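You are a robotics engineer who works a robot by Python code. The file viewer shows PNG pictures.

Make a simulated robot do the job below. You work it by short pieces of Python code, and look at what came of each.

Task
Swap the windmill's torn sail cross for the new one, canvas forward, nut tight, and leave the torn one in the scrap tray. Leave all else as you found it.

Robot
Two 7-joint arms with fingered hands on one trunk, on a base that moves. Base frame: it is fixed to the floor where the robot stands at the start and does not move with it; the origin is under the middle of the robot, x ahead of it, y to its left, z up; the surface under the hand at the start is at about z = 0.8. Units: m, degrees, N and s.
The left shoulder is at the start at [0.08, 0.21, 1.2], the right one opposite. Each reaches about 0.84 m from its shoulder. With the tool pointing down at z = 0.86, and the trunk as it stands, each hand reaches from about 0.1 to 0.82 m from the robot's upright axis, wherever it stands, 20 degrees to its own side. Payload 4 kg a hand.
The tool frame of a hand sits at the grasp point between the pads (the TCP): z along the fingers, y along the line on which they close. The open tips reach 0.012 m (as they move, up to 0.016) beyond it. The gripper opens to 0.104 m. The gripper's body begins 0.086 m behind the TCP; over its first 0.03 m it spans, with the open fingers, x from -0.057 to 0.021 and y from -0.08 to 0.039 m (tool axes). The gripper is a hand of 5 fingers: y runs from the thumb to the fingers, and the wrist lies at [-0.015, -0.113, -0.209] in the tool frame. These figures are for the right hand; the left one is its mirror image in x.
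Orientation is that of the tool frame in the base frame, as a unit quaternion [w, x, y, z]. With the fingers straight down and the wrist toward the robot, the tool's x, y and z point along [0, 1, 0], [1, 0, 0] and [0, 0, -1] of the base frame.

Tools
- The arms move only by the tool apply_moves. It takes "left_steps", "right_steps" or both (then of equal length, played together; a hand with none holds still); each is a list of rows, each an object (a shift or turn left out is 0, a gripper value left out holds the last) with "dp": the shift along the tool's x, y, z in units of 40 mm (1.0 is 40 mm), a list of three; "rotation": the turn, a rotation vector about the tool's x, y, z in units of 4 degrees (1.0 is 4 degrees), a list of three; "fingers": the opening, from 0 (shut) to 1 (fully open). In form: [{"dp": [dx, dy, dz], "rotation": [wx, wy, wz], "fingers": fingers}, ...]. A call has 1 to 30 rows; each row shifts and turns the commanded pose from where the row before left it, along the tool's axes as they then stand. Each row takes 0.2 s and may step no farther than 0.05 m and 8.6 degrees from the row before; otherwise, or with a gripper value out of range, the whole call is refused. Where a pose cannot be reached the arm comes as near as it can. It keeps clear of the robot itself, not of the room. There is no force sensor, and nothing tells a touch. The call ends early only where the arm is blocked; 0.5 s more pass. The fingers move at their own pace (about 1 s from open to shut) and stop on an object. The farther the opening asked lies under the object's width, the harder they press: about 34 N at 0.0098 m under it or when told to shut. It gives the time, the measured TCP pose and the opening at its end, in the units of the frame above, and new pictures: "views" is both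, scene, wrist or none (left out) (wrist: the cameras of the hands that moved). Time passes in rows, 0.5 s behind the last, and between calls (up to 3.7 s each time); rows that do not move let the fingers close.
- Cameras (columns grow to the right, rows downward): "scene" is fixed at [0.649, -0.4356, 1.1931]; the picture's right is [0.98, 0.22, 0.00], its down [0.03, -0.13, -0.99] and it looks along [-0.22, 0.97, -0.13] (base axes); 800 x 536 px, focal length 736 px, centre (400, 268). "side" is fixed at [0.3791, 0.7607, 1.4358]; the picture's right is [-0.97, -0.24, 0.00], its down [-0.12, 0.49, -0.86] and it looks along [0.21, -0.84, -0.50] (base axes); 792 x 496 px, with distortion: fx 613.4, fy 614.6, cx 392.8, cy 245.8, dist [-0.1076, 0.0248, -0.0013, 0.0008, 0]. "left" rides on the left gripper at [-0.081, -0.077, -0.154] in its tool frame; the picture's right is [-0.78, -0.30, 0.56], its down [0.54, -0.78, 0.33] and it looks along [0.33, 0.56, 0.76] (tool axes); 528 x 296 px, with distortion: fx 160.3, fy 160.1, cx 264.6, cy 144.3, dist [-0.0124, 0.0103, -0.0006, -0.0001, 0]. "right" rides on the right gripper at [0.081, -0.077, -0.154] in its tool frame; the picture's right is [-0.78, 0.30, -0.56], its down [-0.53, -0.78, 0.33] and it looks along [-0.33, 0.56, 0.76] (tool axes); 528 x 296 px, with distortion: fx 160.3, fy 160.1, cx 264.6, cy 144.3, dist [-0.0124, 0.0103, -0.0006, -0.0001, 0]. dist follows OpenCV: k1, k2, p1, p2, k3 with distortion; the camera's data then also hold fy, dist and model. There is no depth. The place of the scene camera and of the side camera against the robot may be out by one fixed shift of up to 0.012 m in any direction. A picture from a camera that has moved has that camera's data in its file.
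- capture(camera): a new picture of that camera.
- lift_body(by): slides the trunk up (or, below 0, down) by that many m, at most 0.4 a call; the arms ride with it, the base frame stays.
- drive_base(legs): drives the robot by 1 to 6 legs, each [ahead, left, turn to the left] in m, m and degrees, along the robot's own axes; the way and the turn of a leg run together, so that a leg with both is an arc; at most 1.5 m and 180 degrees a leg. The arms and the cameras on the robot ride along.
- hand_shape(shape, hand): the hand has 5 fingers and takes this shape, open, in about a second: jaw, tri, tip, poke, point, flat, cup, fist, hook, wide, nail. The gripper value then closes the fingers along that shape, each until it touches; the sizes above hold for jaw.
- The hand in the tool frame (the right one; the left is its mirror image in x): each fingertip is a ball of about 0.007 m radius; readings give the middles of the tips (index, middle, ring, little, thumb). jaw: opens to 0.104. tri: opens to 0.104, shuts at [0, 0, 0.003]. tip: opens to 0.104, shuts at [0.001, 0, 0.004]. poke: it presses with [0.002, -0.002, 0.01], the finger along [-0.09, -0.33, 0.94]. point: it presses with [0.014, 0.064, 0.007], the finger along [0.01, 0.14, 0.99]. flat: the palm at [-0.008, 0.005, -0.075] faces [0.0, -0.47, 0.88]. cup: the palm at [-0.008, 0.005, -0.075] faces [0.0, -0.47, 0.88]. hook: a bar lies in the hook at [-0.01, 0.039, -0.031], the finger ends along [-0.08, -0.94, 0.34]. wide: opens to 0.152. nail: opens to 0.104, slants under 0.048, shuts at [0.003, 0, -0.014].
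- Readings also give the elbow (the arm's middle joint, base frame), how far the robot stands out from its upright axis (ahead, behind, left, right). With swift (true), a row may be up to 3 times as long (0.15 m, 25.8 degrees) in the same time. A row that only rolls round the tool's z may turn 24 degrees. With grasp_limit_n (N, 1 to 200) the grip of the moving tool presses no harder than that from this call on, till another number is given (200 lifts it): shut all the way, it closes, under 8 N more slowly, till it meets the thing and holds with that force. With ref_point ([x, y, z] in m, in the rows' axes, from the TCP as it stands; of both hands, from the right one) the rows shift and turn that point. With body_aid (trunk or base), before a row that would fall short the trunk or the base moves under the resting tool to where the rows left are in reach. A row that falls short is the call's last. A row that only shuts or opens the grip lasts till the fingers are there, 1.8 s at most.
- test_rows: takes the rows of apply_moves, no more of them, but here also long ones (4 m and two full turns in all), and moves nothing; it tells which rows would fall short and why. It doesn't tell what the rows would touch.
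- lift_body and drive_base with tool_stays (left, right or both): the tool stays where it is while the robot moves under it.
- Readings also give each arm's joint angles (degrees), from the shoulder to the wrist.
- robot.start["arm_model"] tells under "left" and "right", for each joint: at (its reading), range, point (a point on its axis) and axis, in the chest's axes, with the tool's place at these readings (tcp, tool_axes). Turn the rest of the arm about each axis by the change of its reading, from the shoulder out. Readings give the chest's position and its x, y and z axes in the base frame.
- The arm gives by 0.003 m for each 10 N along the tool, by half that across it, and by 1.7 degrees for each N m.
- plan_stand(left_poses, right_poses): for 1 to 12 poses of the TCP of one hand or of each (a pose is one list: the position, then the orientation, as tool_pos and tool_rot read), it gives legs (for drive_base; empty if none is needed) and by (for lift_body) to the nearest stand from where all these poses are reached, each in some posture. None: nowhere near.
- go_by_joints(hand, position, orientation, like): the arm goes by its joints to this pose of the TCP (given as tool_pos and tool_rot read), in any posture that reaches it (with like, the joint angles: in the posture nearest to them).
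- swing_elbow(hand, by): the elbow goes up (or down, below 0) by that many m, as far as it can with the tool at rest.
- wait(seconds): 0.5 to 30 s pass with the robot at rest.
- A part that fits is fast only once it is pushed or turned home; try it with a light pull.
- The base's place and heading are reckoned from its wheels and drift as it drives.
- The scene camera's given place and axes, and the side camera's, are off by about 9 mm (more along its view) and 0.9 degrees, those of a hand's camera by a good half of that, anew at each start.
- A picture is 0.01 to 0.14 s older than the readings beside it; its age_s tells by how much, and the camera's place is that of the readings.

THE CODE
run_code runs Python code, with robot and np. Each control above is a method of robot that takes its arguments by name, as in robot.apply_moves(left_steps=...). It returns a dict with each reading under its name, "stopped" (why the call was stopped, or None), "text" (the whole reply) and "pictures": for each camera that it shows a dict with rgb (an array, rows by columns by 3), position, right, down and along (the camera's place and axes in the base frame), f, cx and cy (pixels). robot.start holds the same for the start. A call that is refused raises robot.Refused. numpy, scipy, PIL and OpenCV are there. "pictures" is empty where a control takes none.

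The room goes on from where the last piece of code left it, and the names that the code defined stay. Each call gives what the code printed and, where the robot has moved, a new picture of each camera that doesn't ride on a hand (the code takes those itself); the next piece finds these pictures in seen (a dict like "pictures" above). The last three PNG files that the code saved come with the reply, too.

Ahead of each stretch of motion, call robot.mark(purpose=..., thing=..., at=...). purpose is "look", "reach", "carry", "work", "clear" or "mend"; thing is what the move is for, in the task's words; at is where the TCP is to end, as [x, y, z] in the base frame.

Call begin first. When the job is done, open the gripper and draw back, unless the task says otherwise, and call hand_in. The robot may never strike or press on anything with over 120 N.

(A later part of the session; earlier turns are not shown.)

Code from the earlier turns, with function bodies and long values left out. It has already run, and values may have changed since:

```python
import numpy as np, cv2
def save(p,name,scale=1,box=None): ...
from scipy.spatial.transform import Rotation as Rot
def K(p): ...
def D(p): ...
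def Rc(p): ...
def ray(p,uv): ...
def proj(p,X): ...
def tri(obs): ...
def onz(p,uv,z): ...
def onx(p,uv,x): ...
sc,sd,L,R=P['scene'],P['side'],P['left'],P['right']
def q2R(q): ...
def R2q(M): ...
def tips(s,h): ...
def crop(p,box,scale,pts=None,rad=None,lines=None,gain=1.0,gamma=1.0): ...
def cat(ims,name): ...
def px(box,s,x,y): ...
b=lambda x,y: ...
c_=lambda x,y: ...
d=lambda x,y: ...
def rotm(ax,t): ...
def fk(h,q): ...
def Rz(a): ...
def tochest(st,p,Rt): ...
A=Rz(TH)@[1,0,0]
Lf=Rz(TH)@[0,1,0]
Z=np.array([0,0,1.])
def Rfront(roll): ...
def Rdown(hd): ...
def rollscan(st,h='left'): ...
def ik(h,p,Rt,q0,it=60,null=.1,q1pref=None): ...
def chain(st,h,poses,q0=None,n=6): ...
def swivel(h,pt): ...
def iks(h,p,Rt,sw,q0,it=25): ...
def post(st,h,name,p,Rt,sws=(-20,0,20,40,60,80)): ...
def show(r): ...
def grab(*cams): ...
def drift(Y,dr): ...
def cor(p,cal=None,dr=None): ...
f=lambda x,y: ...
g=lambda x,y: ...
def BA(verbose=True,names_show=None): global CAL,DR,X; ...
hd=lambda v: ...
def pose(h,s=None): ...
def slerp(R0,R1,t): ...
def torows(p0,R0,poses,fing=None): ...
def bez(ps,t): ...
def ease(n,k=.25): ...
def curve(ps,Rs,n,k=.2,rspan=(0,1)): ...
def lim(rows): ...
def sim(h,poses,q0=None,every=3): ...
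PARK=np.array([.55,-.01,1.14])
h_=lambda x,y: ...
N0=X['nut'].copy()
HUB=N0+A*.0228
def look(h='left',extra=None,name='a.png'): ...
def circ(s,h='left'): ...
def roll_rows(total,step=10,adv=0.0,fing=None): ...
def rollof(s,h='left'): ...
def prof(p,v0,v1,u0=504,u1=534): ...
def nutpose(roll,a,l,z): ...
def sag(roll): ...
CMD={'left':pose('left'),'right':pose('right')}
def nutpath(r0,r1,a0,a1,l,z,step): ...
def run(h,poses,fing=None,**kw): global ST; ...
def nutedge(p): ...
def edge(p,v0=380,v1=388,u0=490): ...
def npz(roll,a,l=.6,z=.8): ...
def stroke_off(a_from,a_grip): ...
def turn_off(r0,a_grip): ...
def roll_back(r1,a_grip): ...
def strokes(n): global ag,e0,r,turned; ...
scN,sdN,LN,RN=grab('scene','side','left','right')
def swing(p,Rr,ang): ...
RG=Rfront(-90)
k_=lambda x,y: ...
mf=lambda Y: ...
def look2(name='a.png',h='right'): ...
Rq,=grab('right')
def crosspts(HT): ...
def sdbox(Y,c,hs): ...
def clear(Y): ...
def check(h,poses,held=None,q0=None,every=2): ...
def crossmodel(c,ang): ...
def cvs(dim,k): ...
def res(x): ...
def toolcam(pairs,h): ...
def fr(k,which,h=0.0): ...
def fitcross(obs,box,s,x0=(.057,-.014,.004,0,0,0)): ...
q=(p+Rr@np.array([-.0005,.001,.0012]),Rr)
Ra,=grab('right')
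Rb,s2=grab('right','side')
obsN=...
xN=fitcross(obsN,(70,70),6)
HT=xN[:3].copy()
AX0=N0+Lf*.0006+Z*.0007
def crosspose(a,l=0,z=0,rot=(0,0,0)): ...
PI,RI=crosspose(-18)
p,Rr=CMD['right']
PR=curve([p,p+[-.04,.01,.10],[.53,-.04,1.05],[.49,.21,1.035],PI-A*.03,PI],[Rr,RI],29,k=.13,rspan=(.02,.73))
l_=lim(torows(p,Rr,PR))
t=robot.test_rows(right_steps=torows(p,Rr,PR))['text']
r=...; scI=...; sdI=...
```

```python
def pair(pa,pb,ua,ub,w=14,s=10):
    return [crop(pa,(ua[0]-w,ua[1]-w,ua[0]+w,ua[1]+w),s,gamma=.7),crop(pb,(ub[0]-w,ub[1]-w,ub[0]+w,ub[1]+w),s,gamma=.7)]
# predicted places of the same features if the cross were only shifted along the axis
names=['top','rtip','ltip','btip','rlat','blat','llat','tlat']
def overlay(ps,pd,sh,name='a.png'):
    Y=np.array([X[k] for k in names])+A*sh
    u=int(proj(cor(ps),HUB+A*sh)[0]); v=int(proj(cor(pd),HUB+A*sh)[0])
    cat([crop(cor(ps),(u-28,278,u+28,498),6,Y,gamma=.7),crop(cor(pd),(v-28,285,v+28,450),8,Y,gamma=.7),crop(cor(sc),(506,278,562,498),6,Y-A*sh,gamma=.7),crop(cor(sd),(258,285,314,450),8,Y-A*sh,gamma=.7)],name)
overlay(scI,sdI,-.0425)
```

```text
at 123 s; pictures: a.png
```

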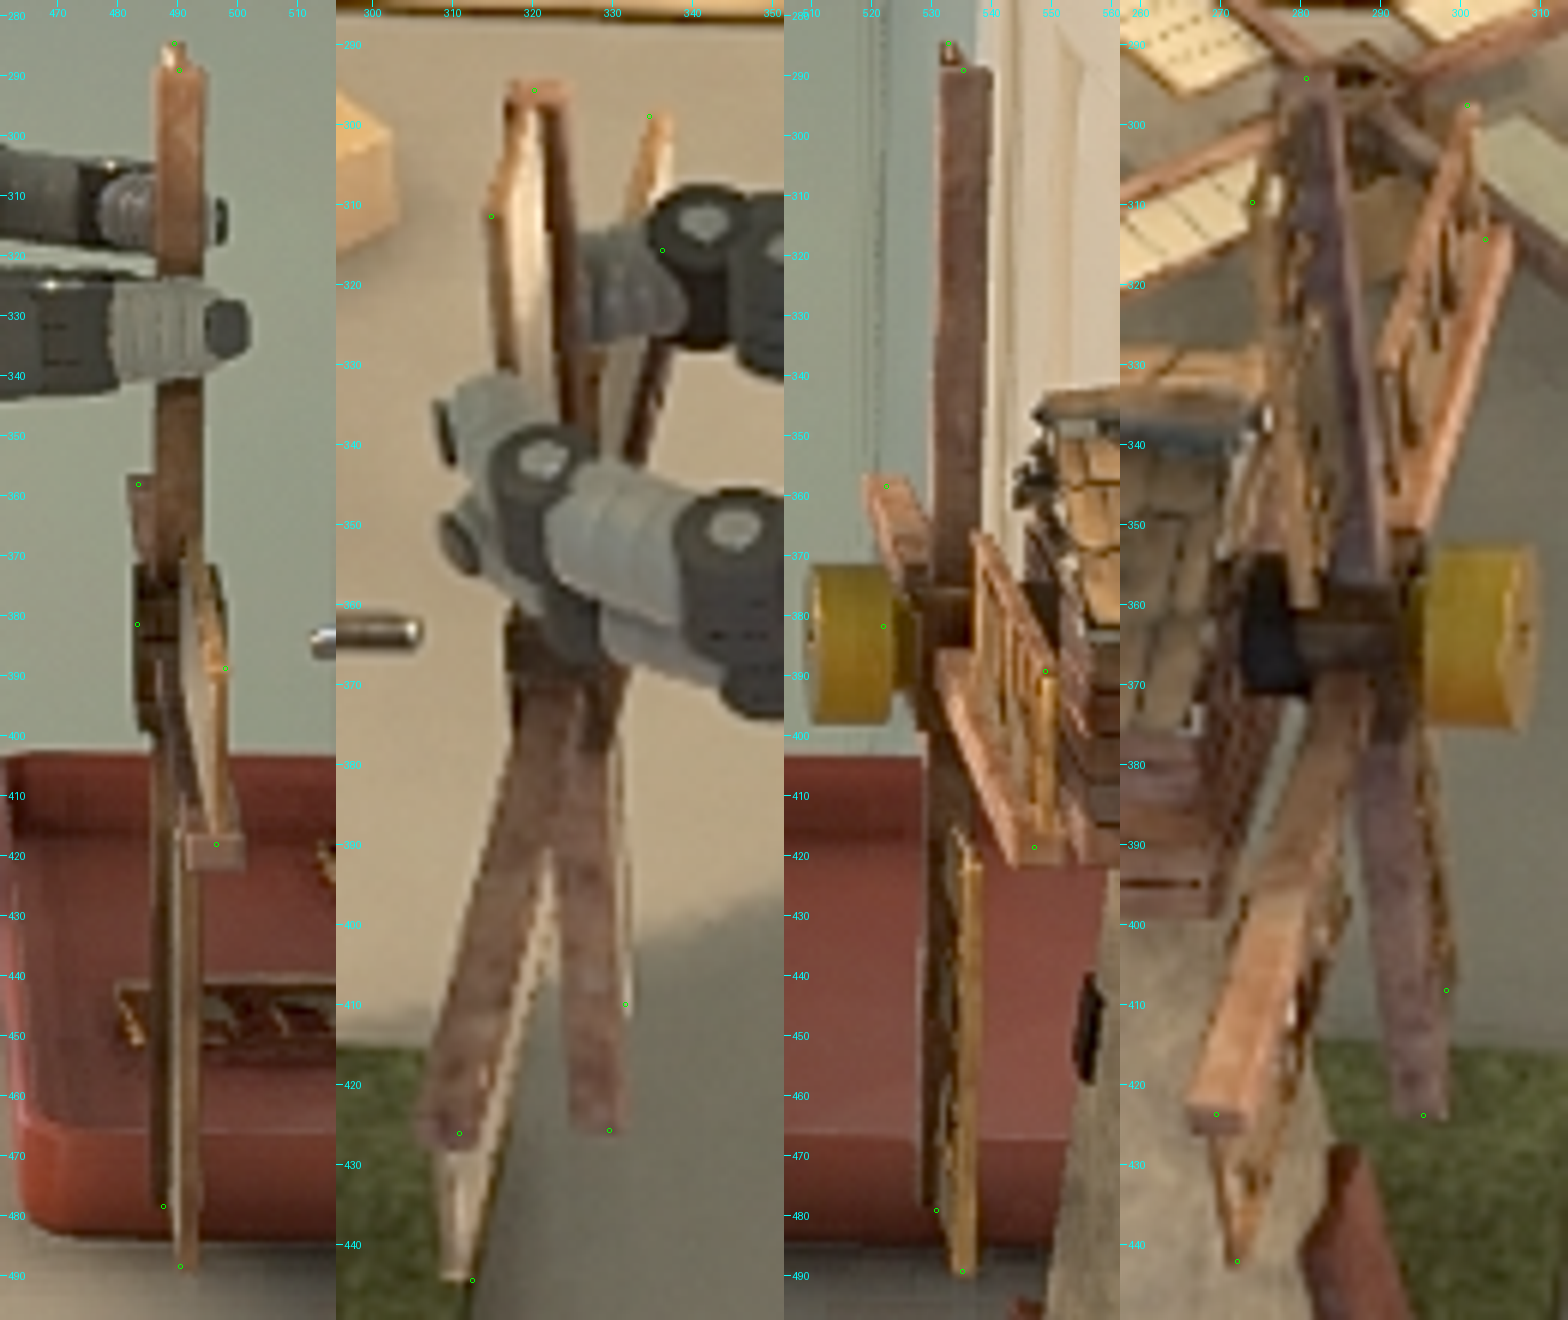

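```python
p,Rr=CMD['right']
robot.mark(purpose='work',thing='slide the new sail cross onto the shaft',at=[float(v) for v in p+A*.0425])
o_=Lf*.001+Z*.0004
r=run('right',[(p+o_+A*d,Rr) for d in (.004,.011,.018,.024,.028)]); print(mf(pose('right')[0]),r['right_fingertips'],r['right_joint angles'])
scJ,sdJ,RJ=grab('scene','side','right')
overlay(scJ,sdJ,-.0145)
cat([crop(RJ,(195,130,255,190),11,gamma=.6),crop(Rq,(190,128,250,188),11,gamma=.6)],'b.png')
cat([crop(scJ,(495,360,555,410),12,gamma=.6),crop(sdJ,(268,340,328,390),12,gamma=.6)],'c.png')
```

```text
[ 5.7 14.5 56.2] [[0.0087, 0.0187, 0.0044], [-0.0083, 0.018, 0.0031], [-0.0247, -0.0046, -0.0649], [-0.0376, -0.0061, -0.0708], [0.0008, -0.0206, 0.0024]] [-68.0, 3.9, 63.5, 113.5, 53.7, -40.9, -139.8]
at 126 s; pictures: scene, side, a.png, b.png, c.png
```

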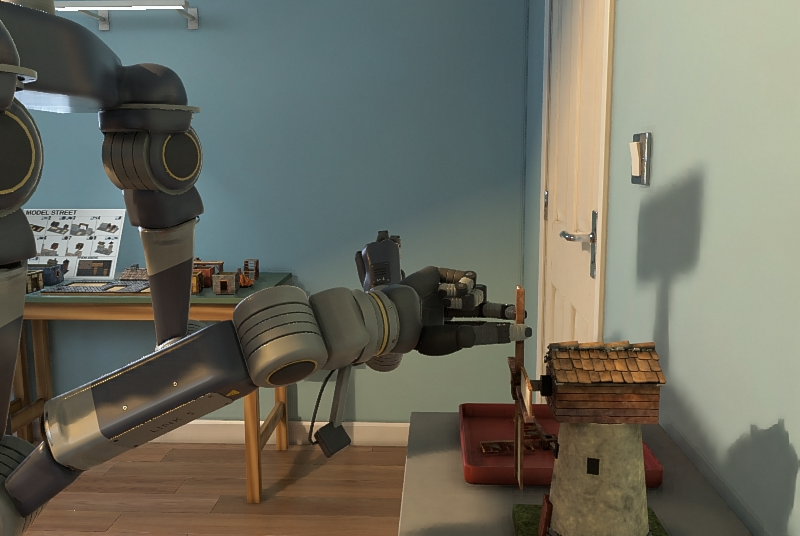

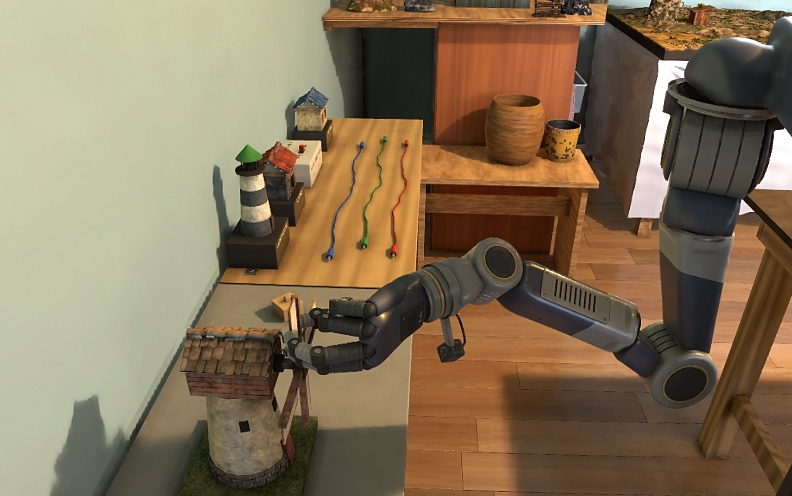

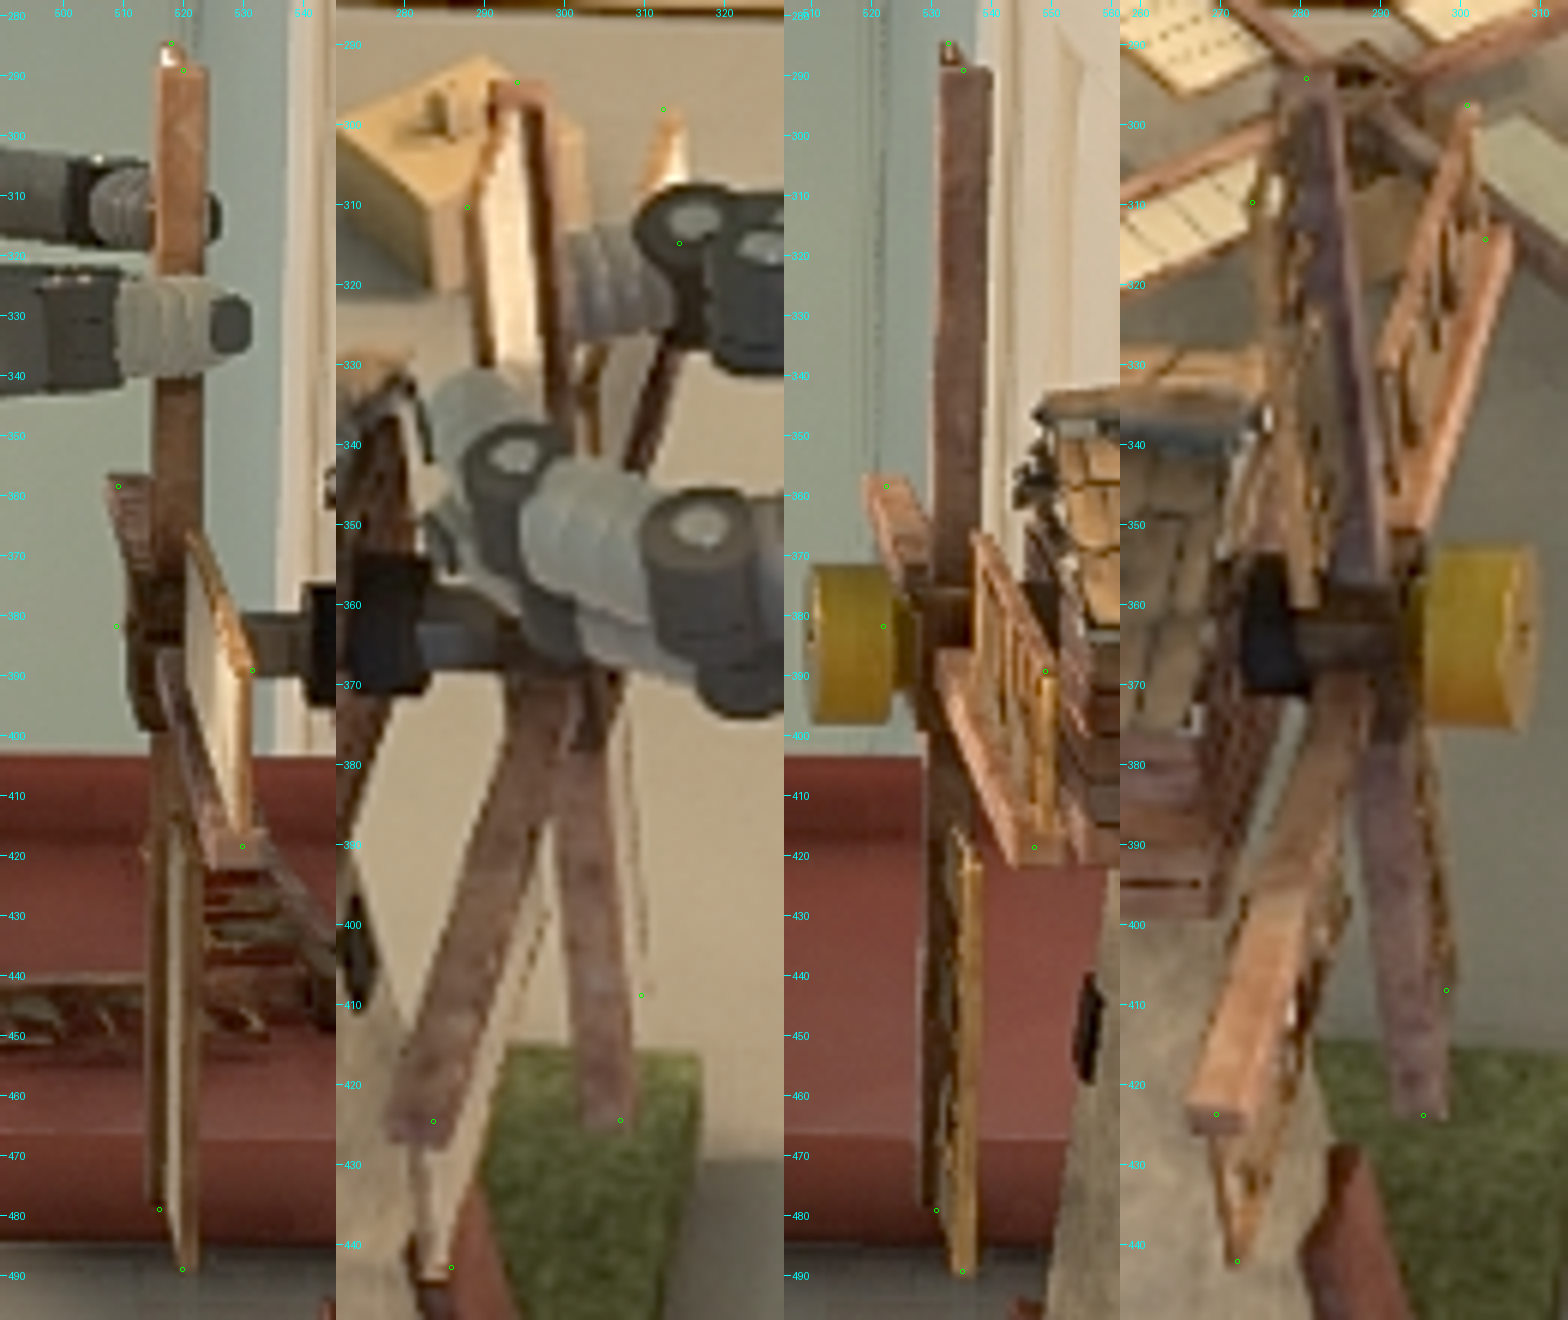

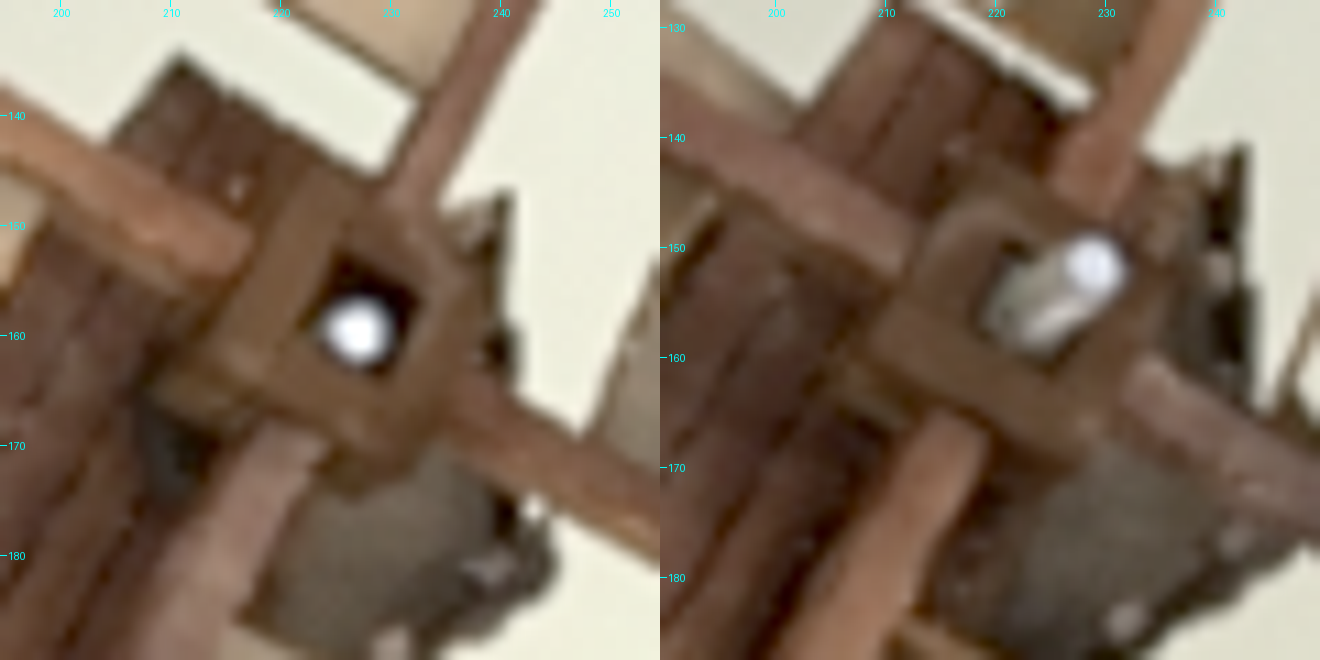

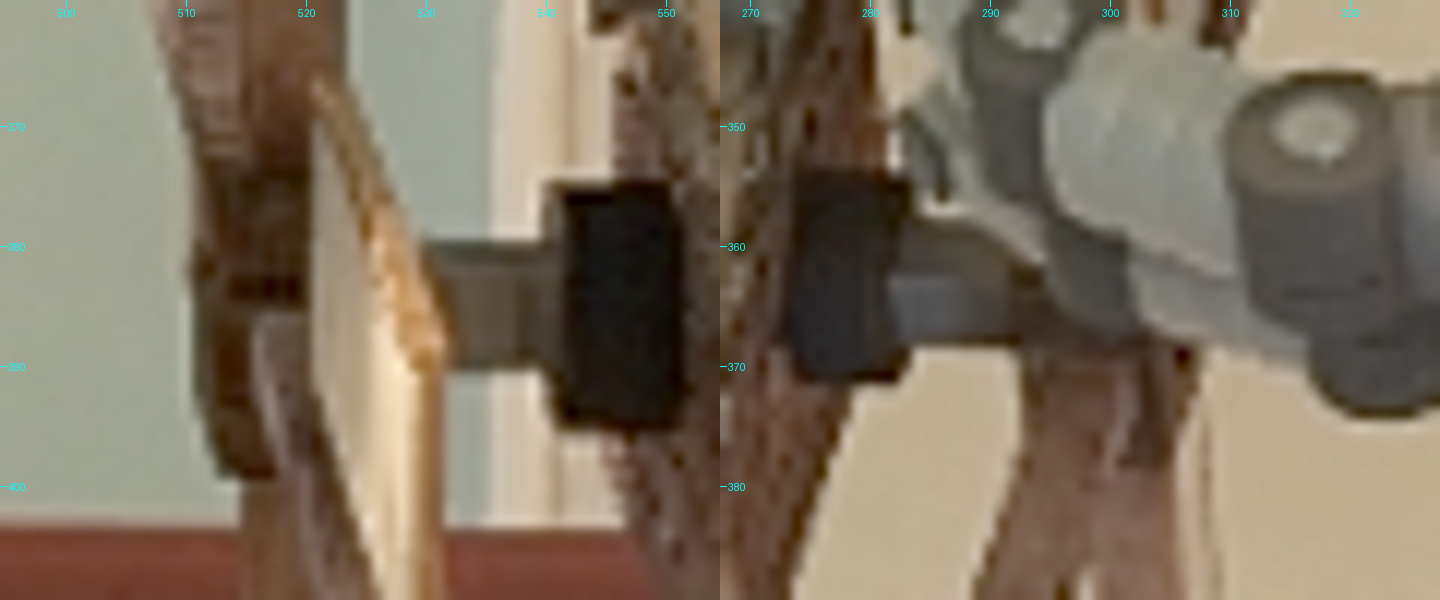

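```python
p,Rr=CMD['right']; o_=-Lf*.0009
r=run('right',[(p+o_,Rr)]+[(p+o_+A*d,Rr) for d in (.002,.0045,.007)]); print(mf(pose('right')[0]),r['right_fingertips'],r['right_joint angles'])
scK,sdK,RK=grab('scene','side','right')
overlay(scK,sdK,-.0075)
cat([crop(RJ,(195,130,255,190),11,gamma=.6),crop(RK,(195,130,255,190),11,gamma=.6)],'b.png')
```

```text
[13.6 14.  55.4] [[0.0089, 0.0182, 0.0046], [-0.01, 0.0186, 0.0026], [-0.0247, -0.0046, -0.0649], [-0.0376, -0.0061, -0.0708], [0.0008, -0.0206, 0.0024]] [-66.2, 6.7, 63.7, 112.1, 54.0, -43.1, -142.2]
at 127 s; pictures: scene, side, a.png, b.png
```

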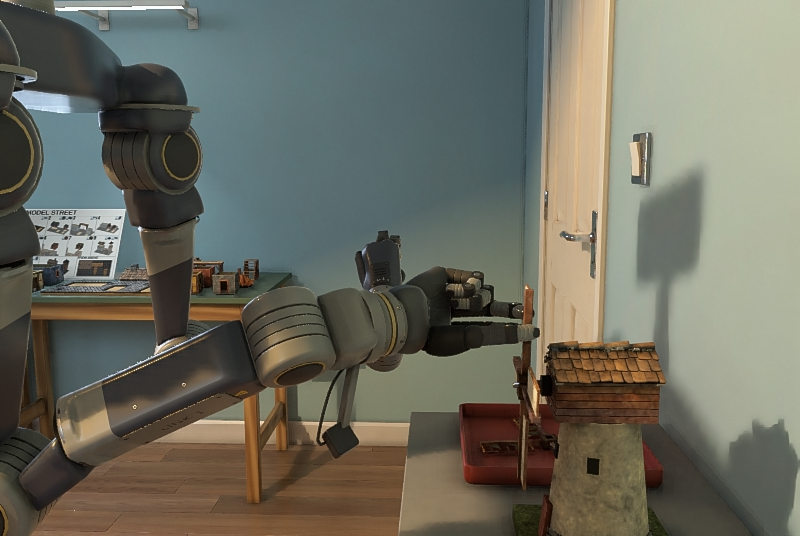

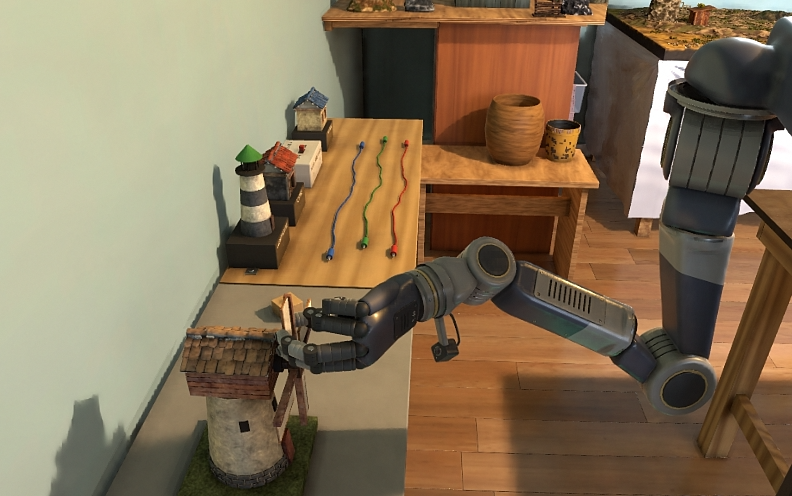

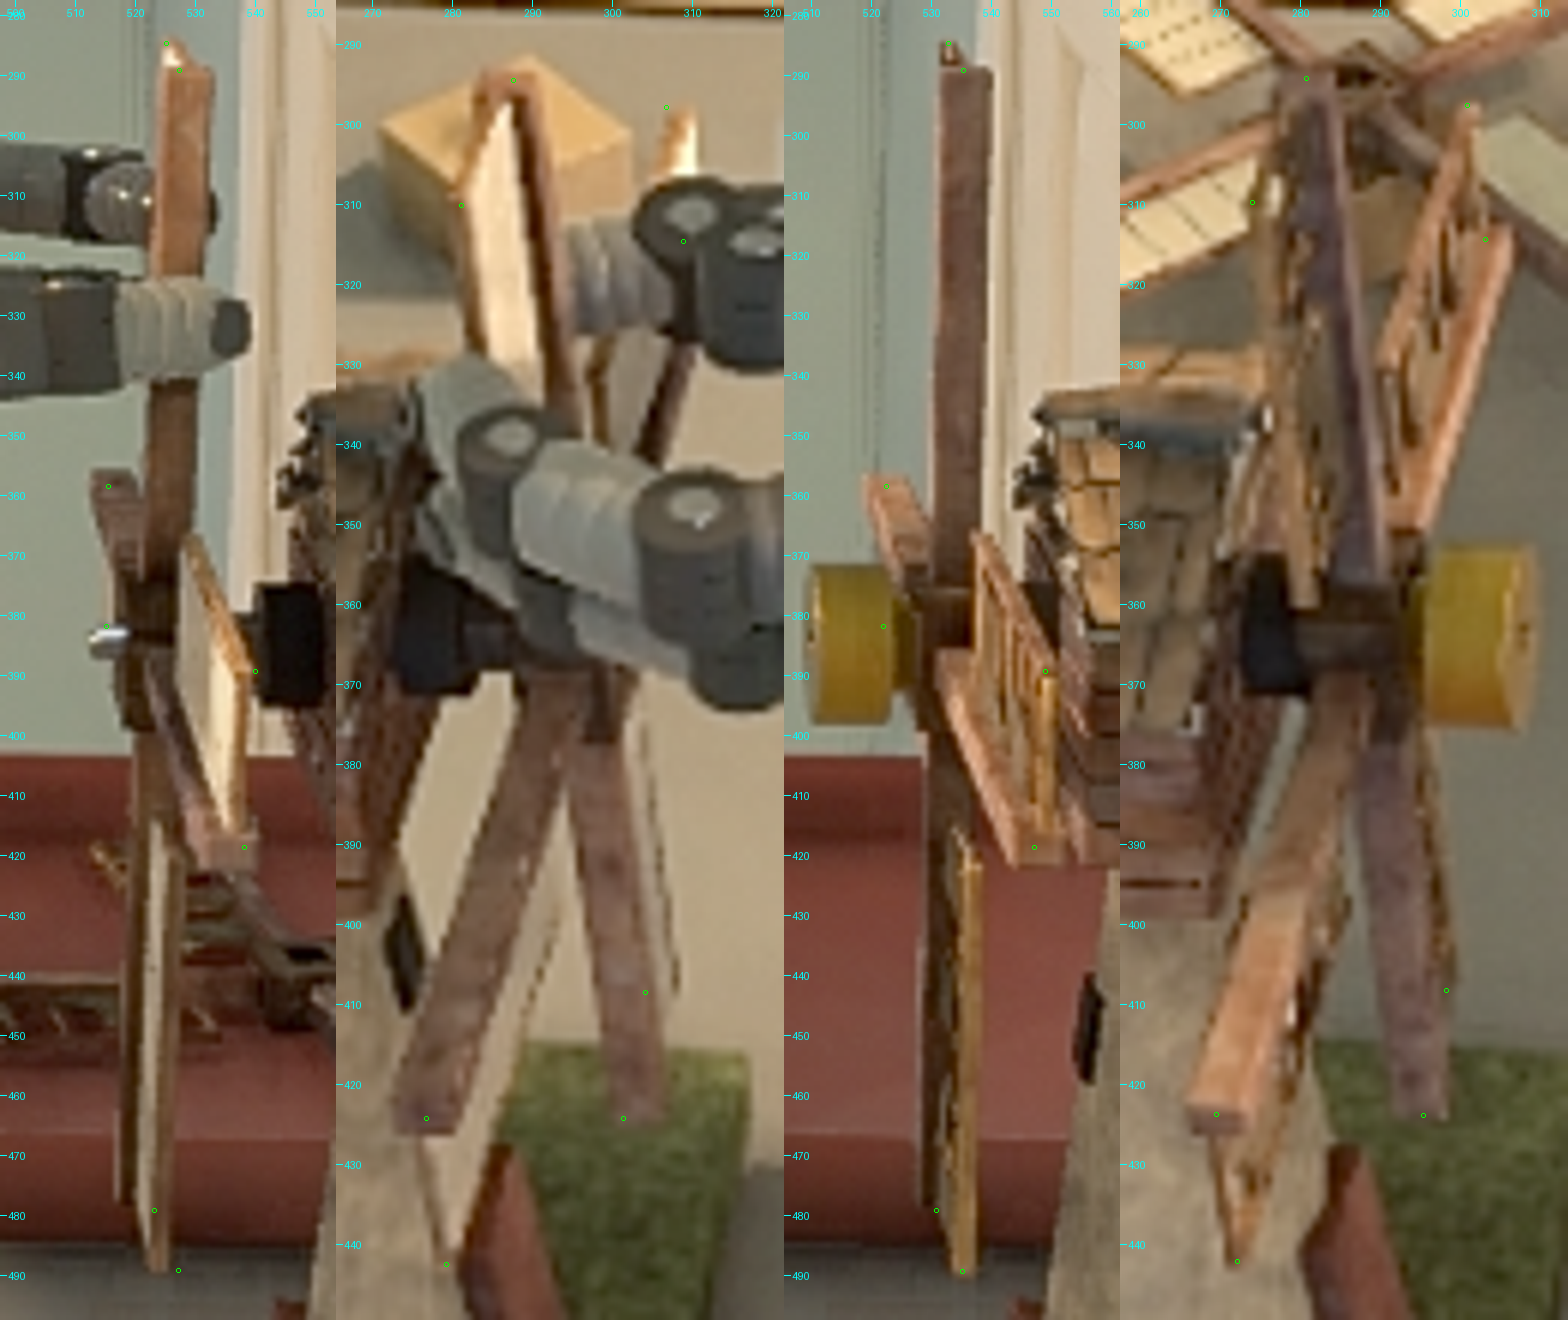

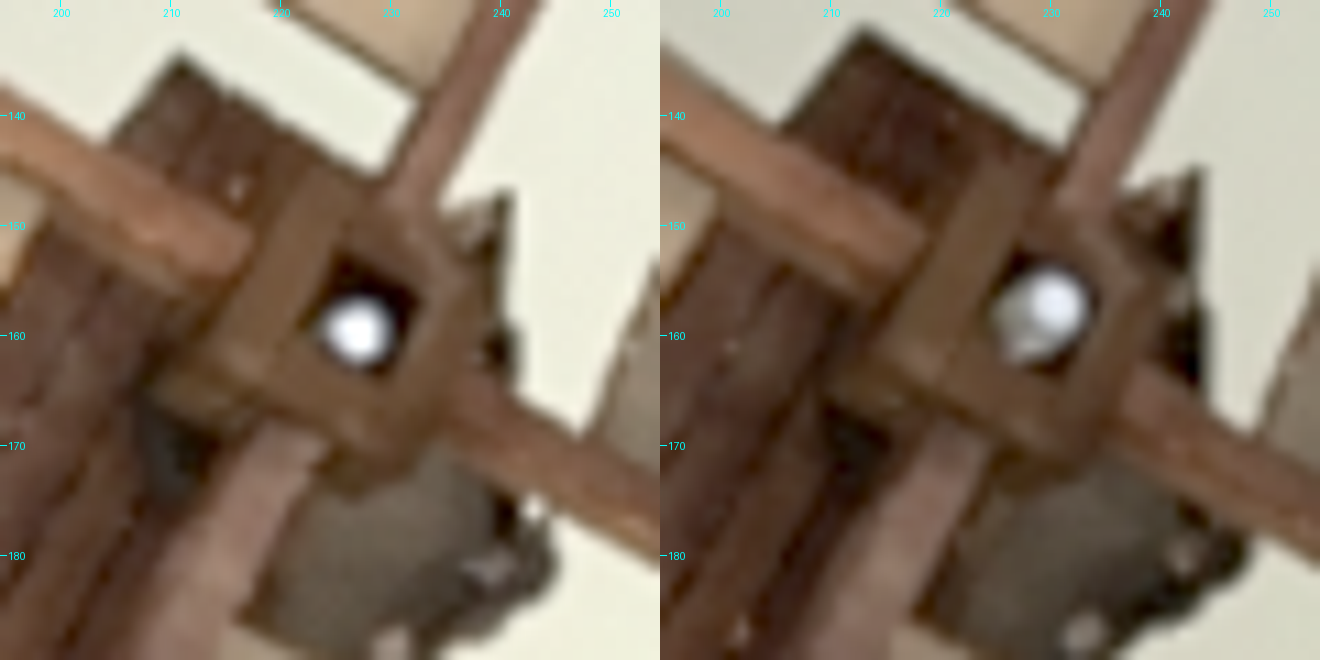

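```python
p,Rr=CMD['right']
def about(p,Rr,c,rot):
    M=Rot.from_rotvec(np.radians(rot)).as_matrix(); R2_=Rr@M; return p+Rr@c-R2_@c,R2_
# pitch so that the hub leads: about the tool's y through the hub
path=[]
for d,t in ((.002,.5),(.004,1),(.006,1.3),(.008,1.3)):
    q=about(p,Rr,HT,[0,-t,0]); path.append((q[0]+A*d,q[1]))
print(mf(path[-1][0])-mf(p))
r=run('right',path); print(mf(pose('right')[0]),r['right_fingertips'],r['right_joint angles'])
scK,sdK,RK=grab('scene','side','right')
overlay(scK,sdK,0)
cat([crop(RK,(195,130,255,190),11,gamma=.6),crop(scK,(505,360,565,410),12,gamma=.6)],'b.png')
```

```text
[ 6.7  0.  -0.1]
[20.6 13.9 57.1] [[0.0089, 0.0182, 0.0046], [-0.0098, 0.0173, 0.0034], [-0.0247, -0.0046, -0.0649], [-0.0376, -0.0061, -0.0708], [0.0013, -0.0219, 0.0028]] [-64.5, 8.3, 63.4, 110.4, 56.4, -43.9, -146.7]
at 128 s; pictures: scene, side, a.png, b.png
```

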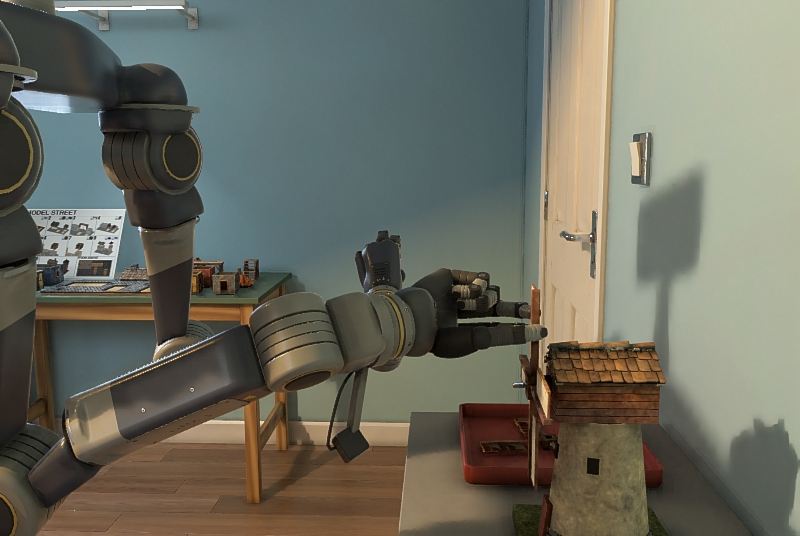

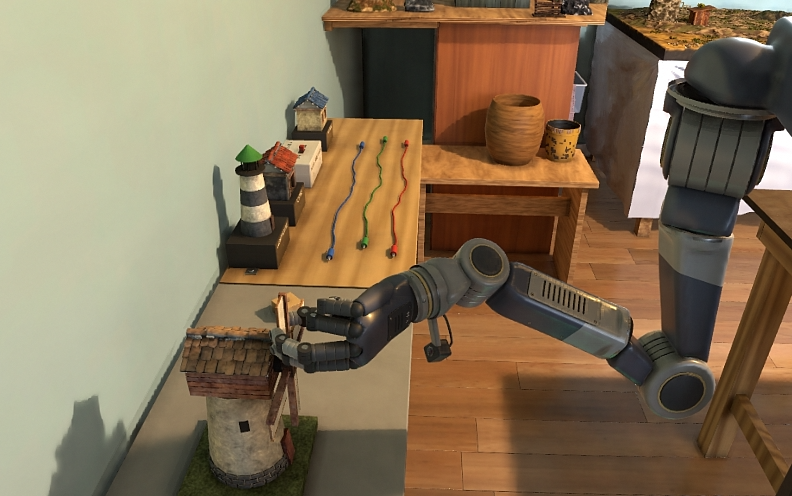

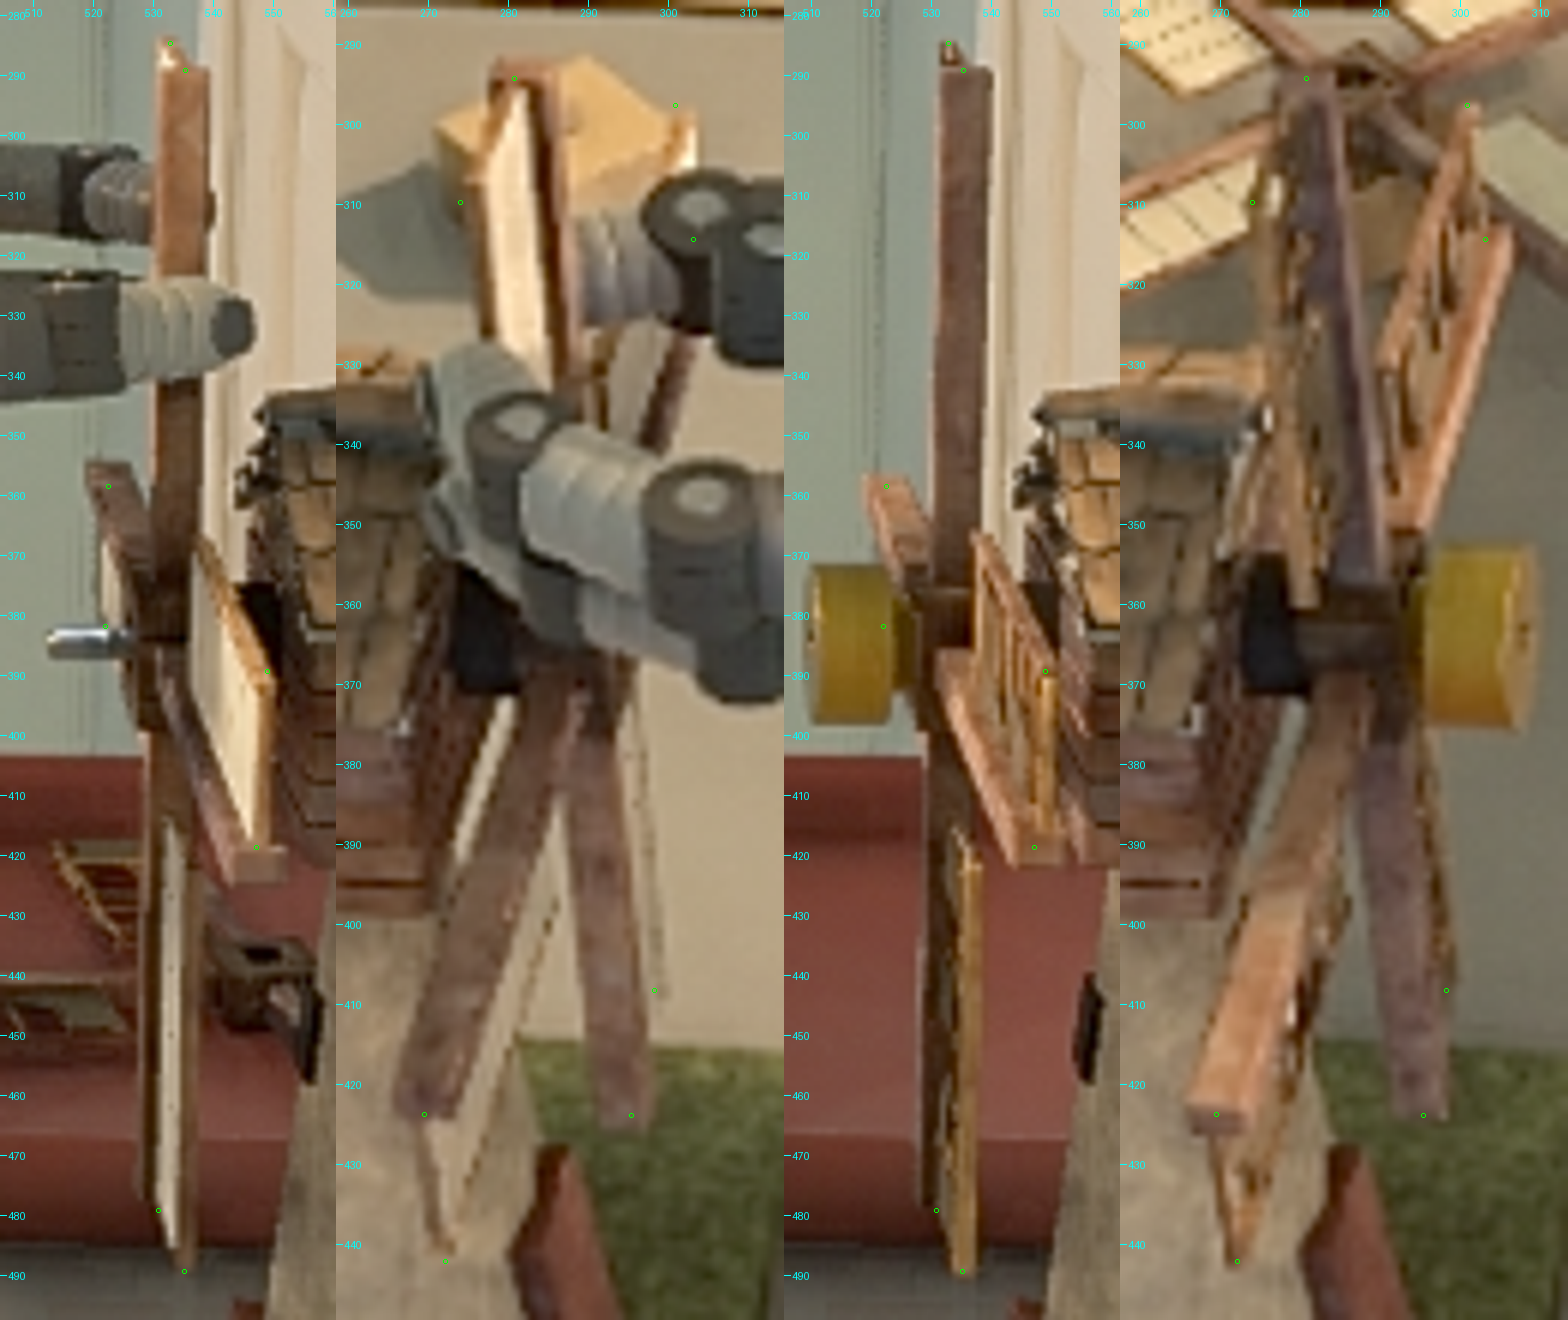

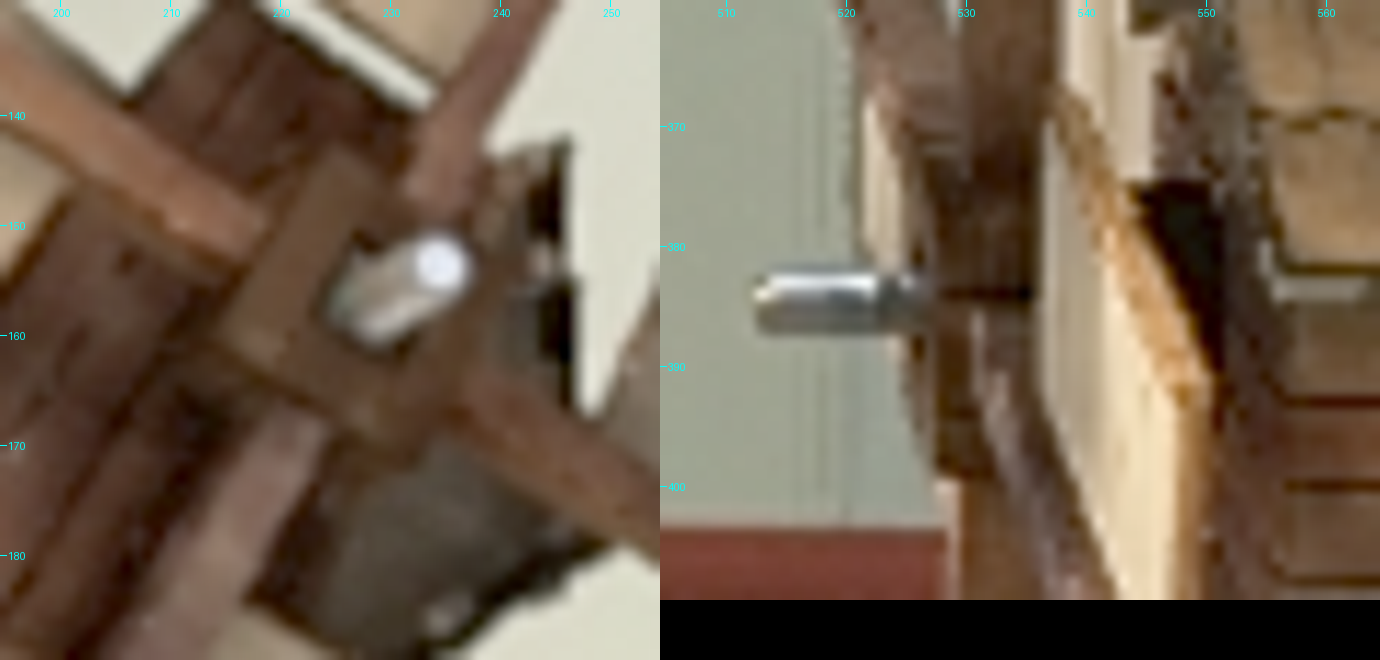

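```python
p,Rr=CMD['right']; q=(p+A*.0008+Lf*.0005,Rr)
r=run('right',[q]); 
robot.mark(purpose='clear',thing='new sail cross',at=[float(v) for v in PARK])
r=run('right',[q],[.55]); print(r['right_gripper_width'],mf(pose('right')[0]))
scK,sdK,Lq=grab('scene','side','left')
overlay(scK,sdK,0); cat([crop(LN,(235,135,295,205),10,gamma=.7),crop(Lq,(235,135,295,205),10,gamma=.7)],'b.png')
print(r['left_fingertips'],r['left_tool_pos'],CMD['left'][0])
```

```text
0.0564 [21.6 13.8 56.1]
[[-0.0086, 0.0135, 0.0038], [0.0078, 0.0134, 0.0028], [0.0251, -0.005, -0.065], [0.0364, -0.0043, -0.0705], [-0.0009, -0.0218, 0.0028]] [0.3313, 0.8655, 1.019] [0.33124386 0.86468944 1.02644969]
at 132 s; pictures: scene, side, a.png, b.png
```

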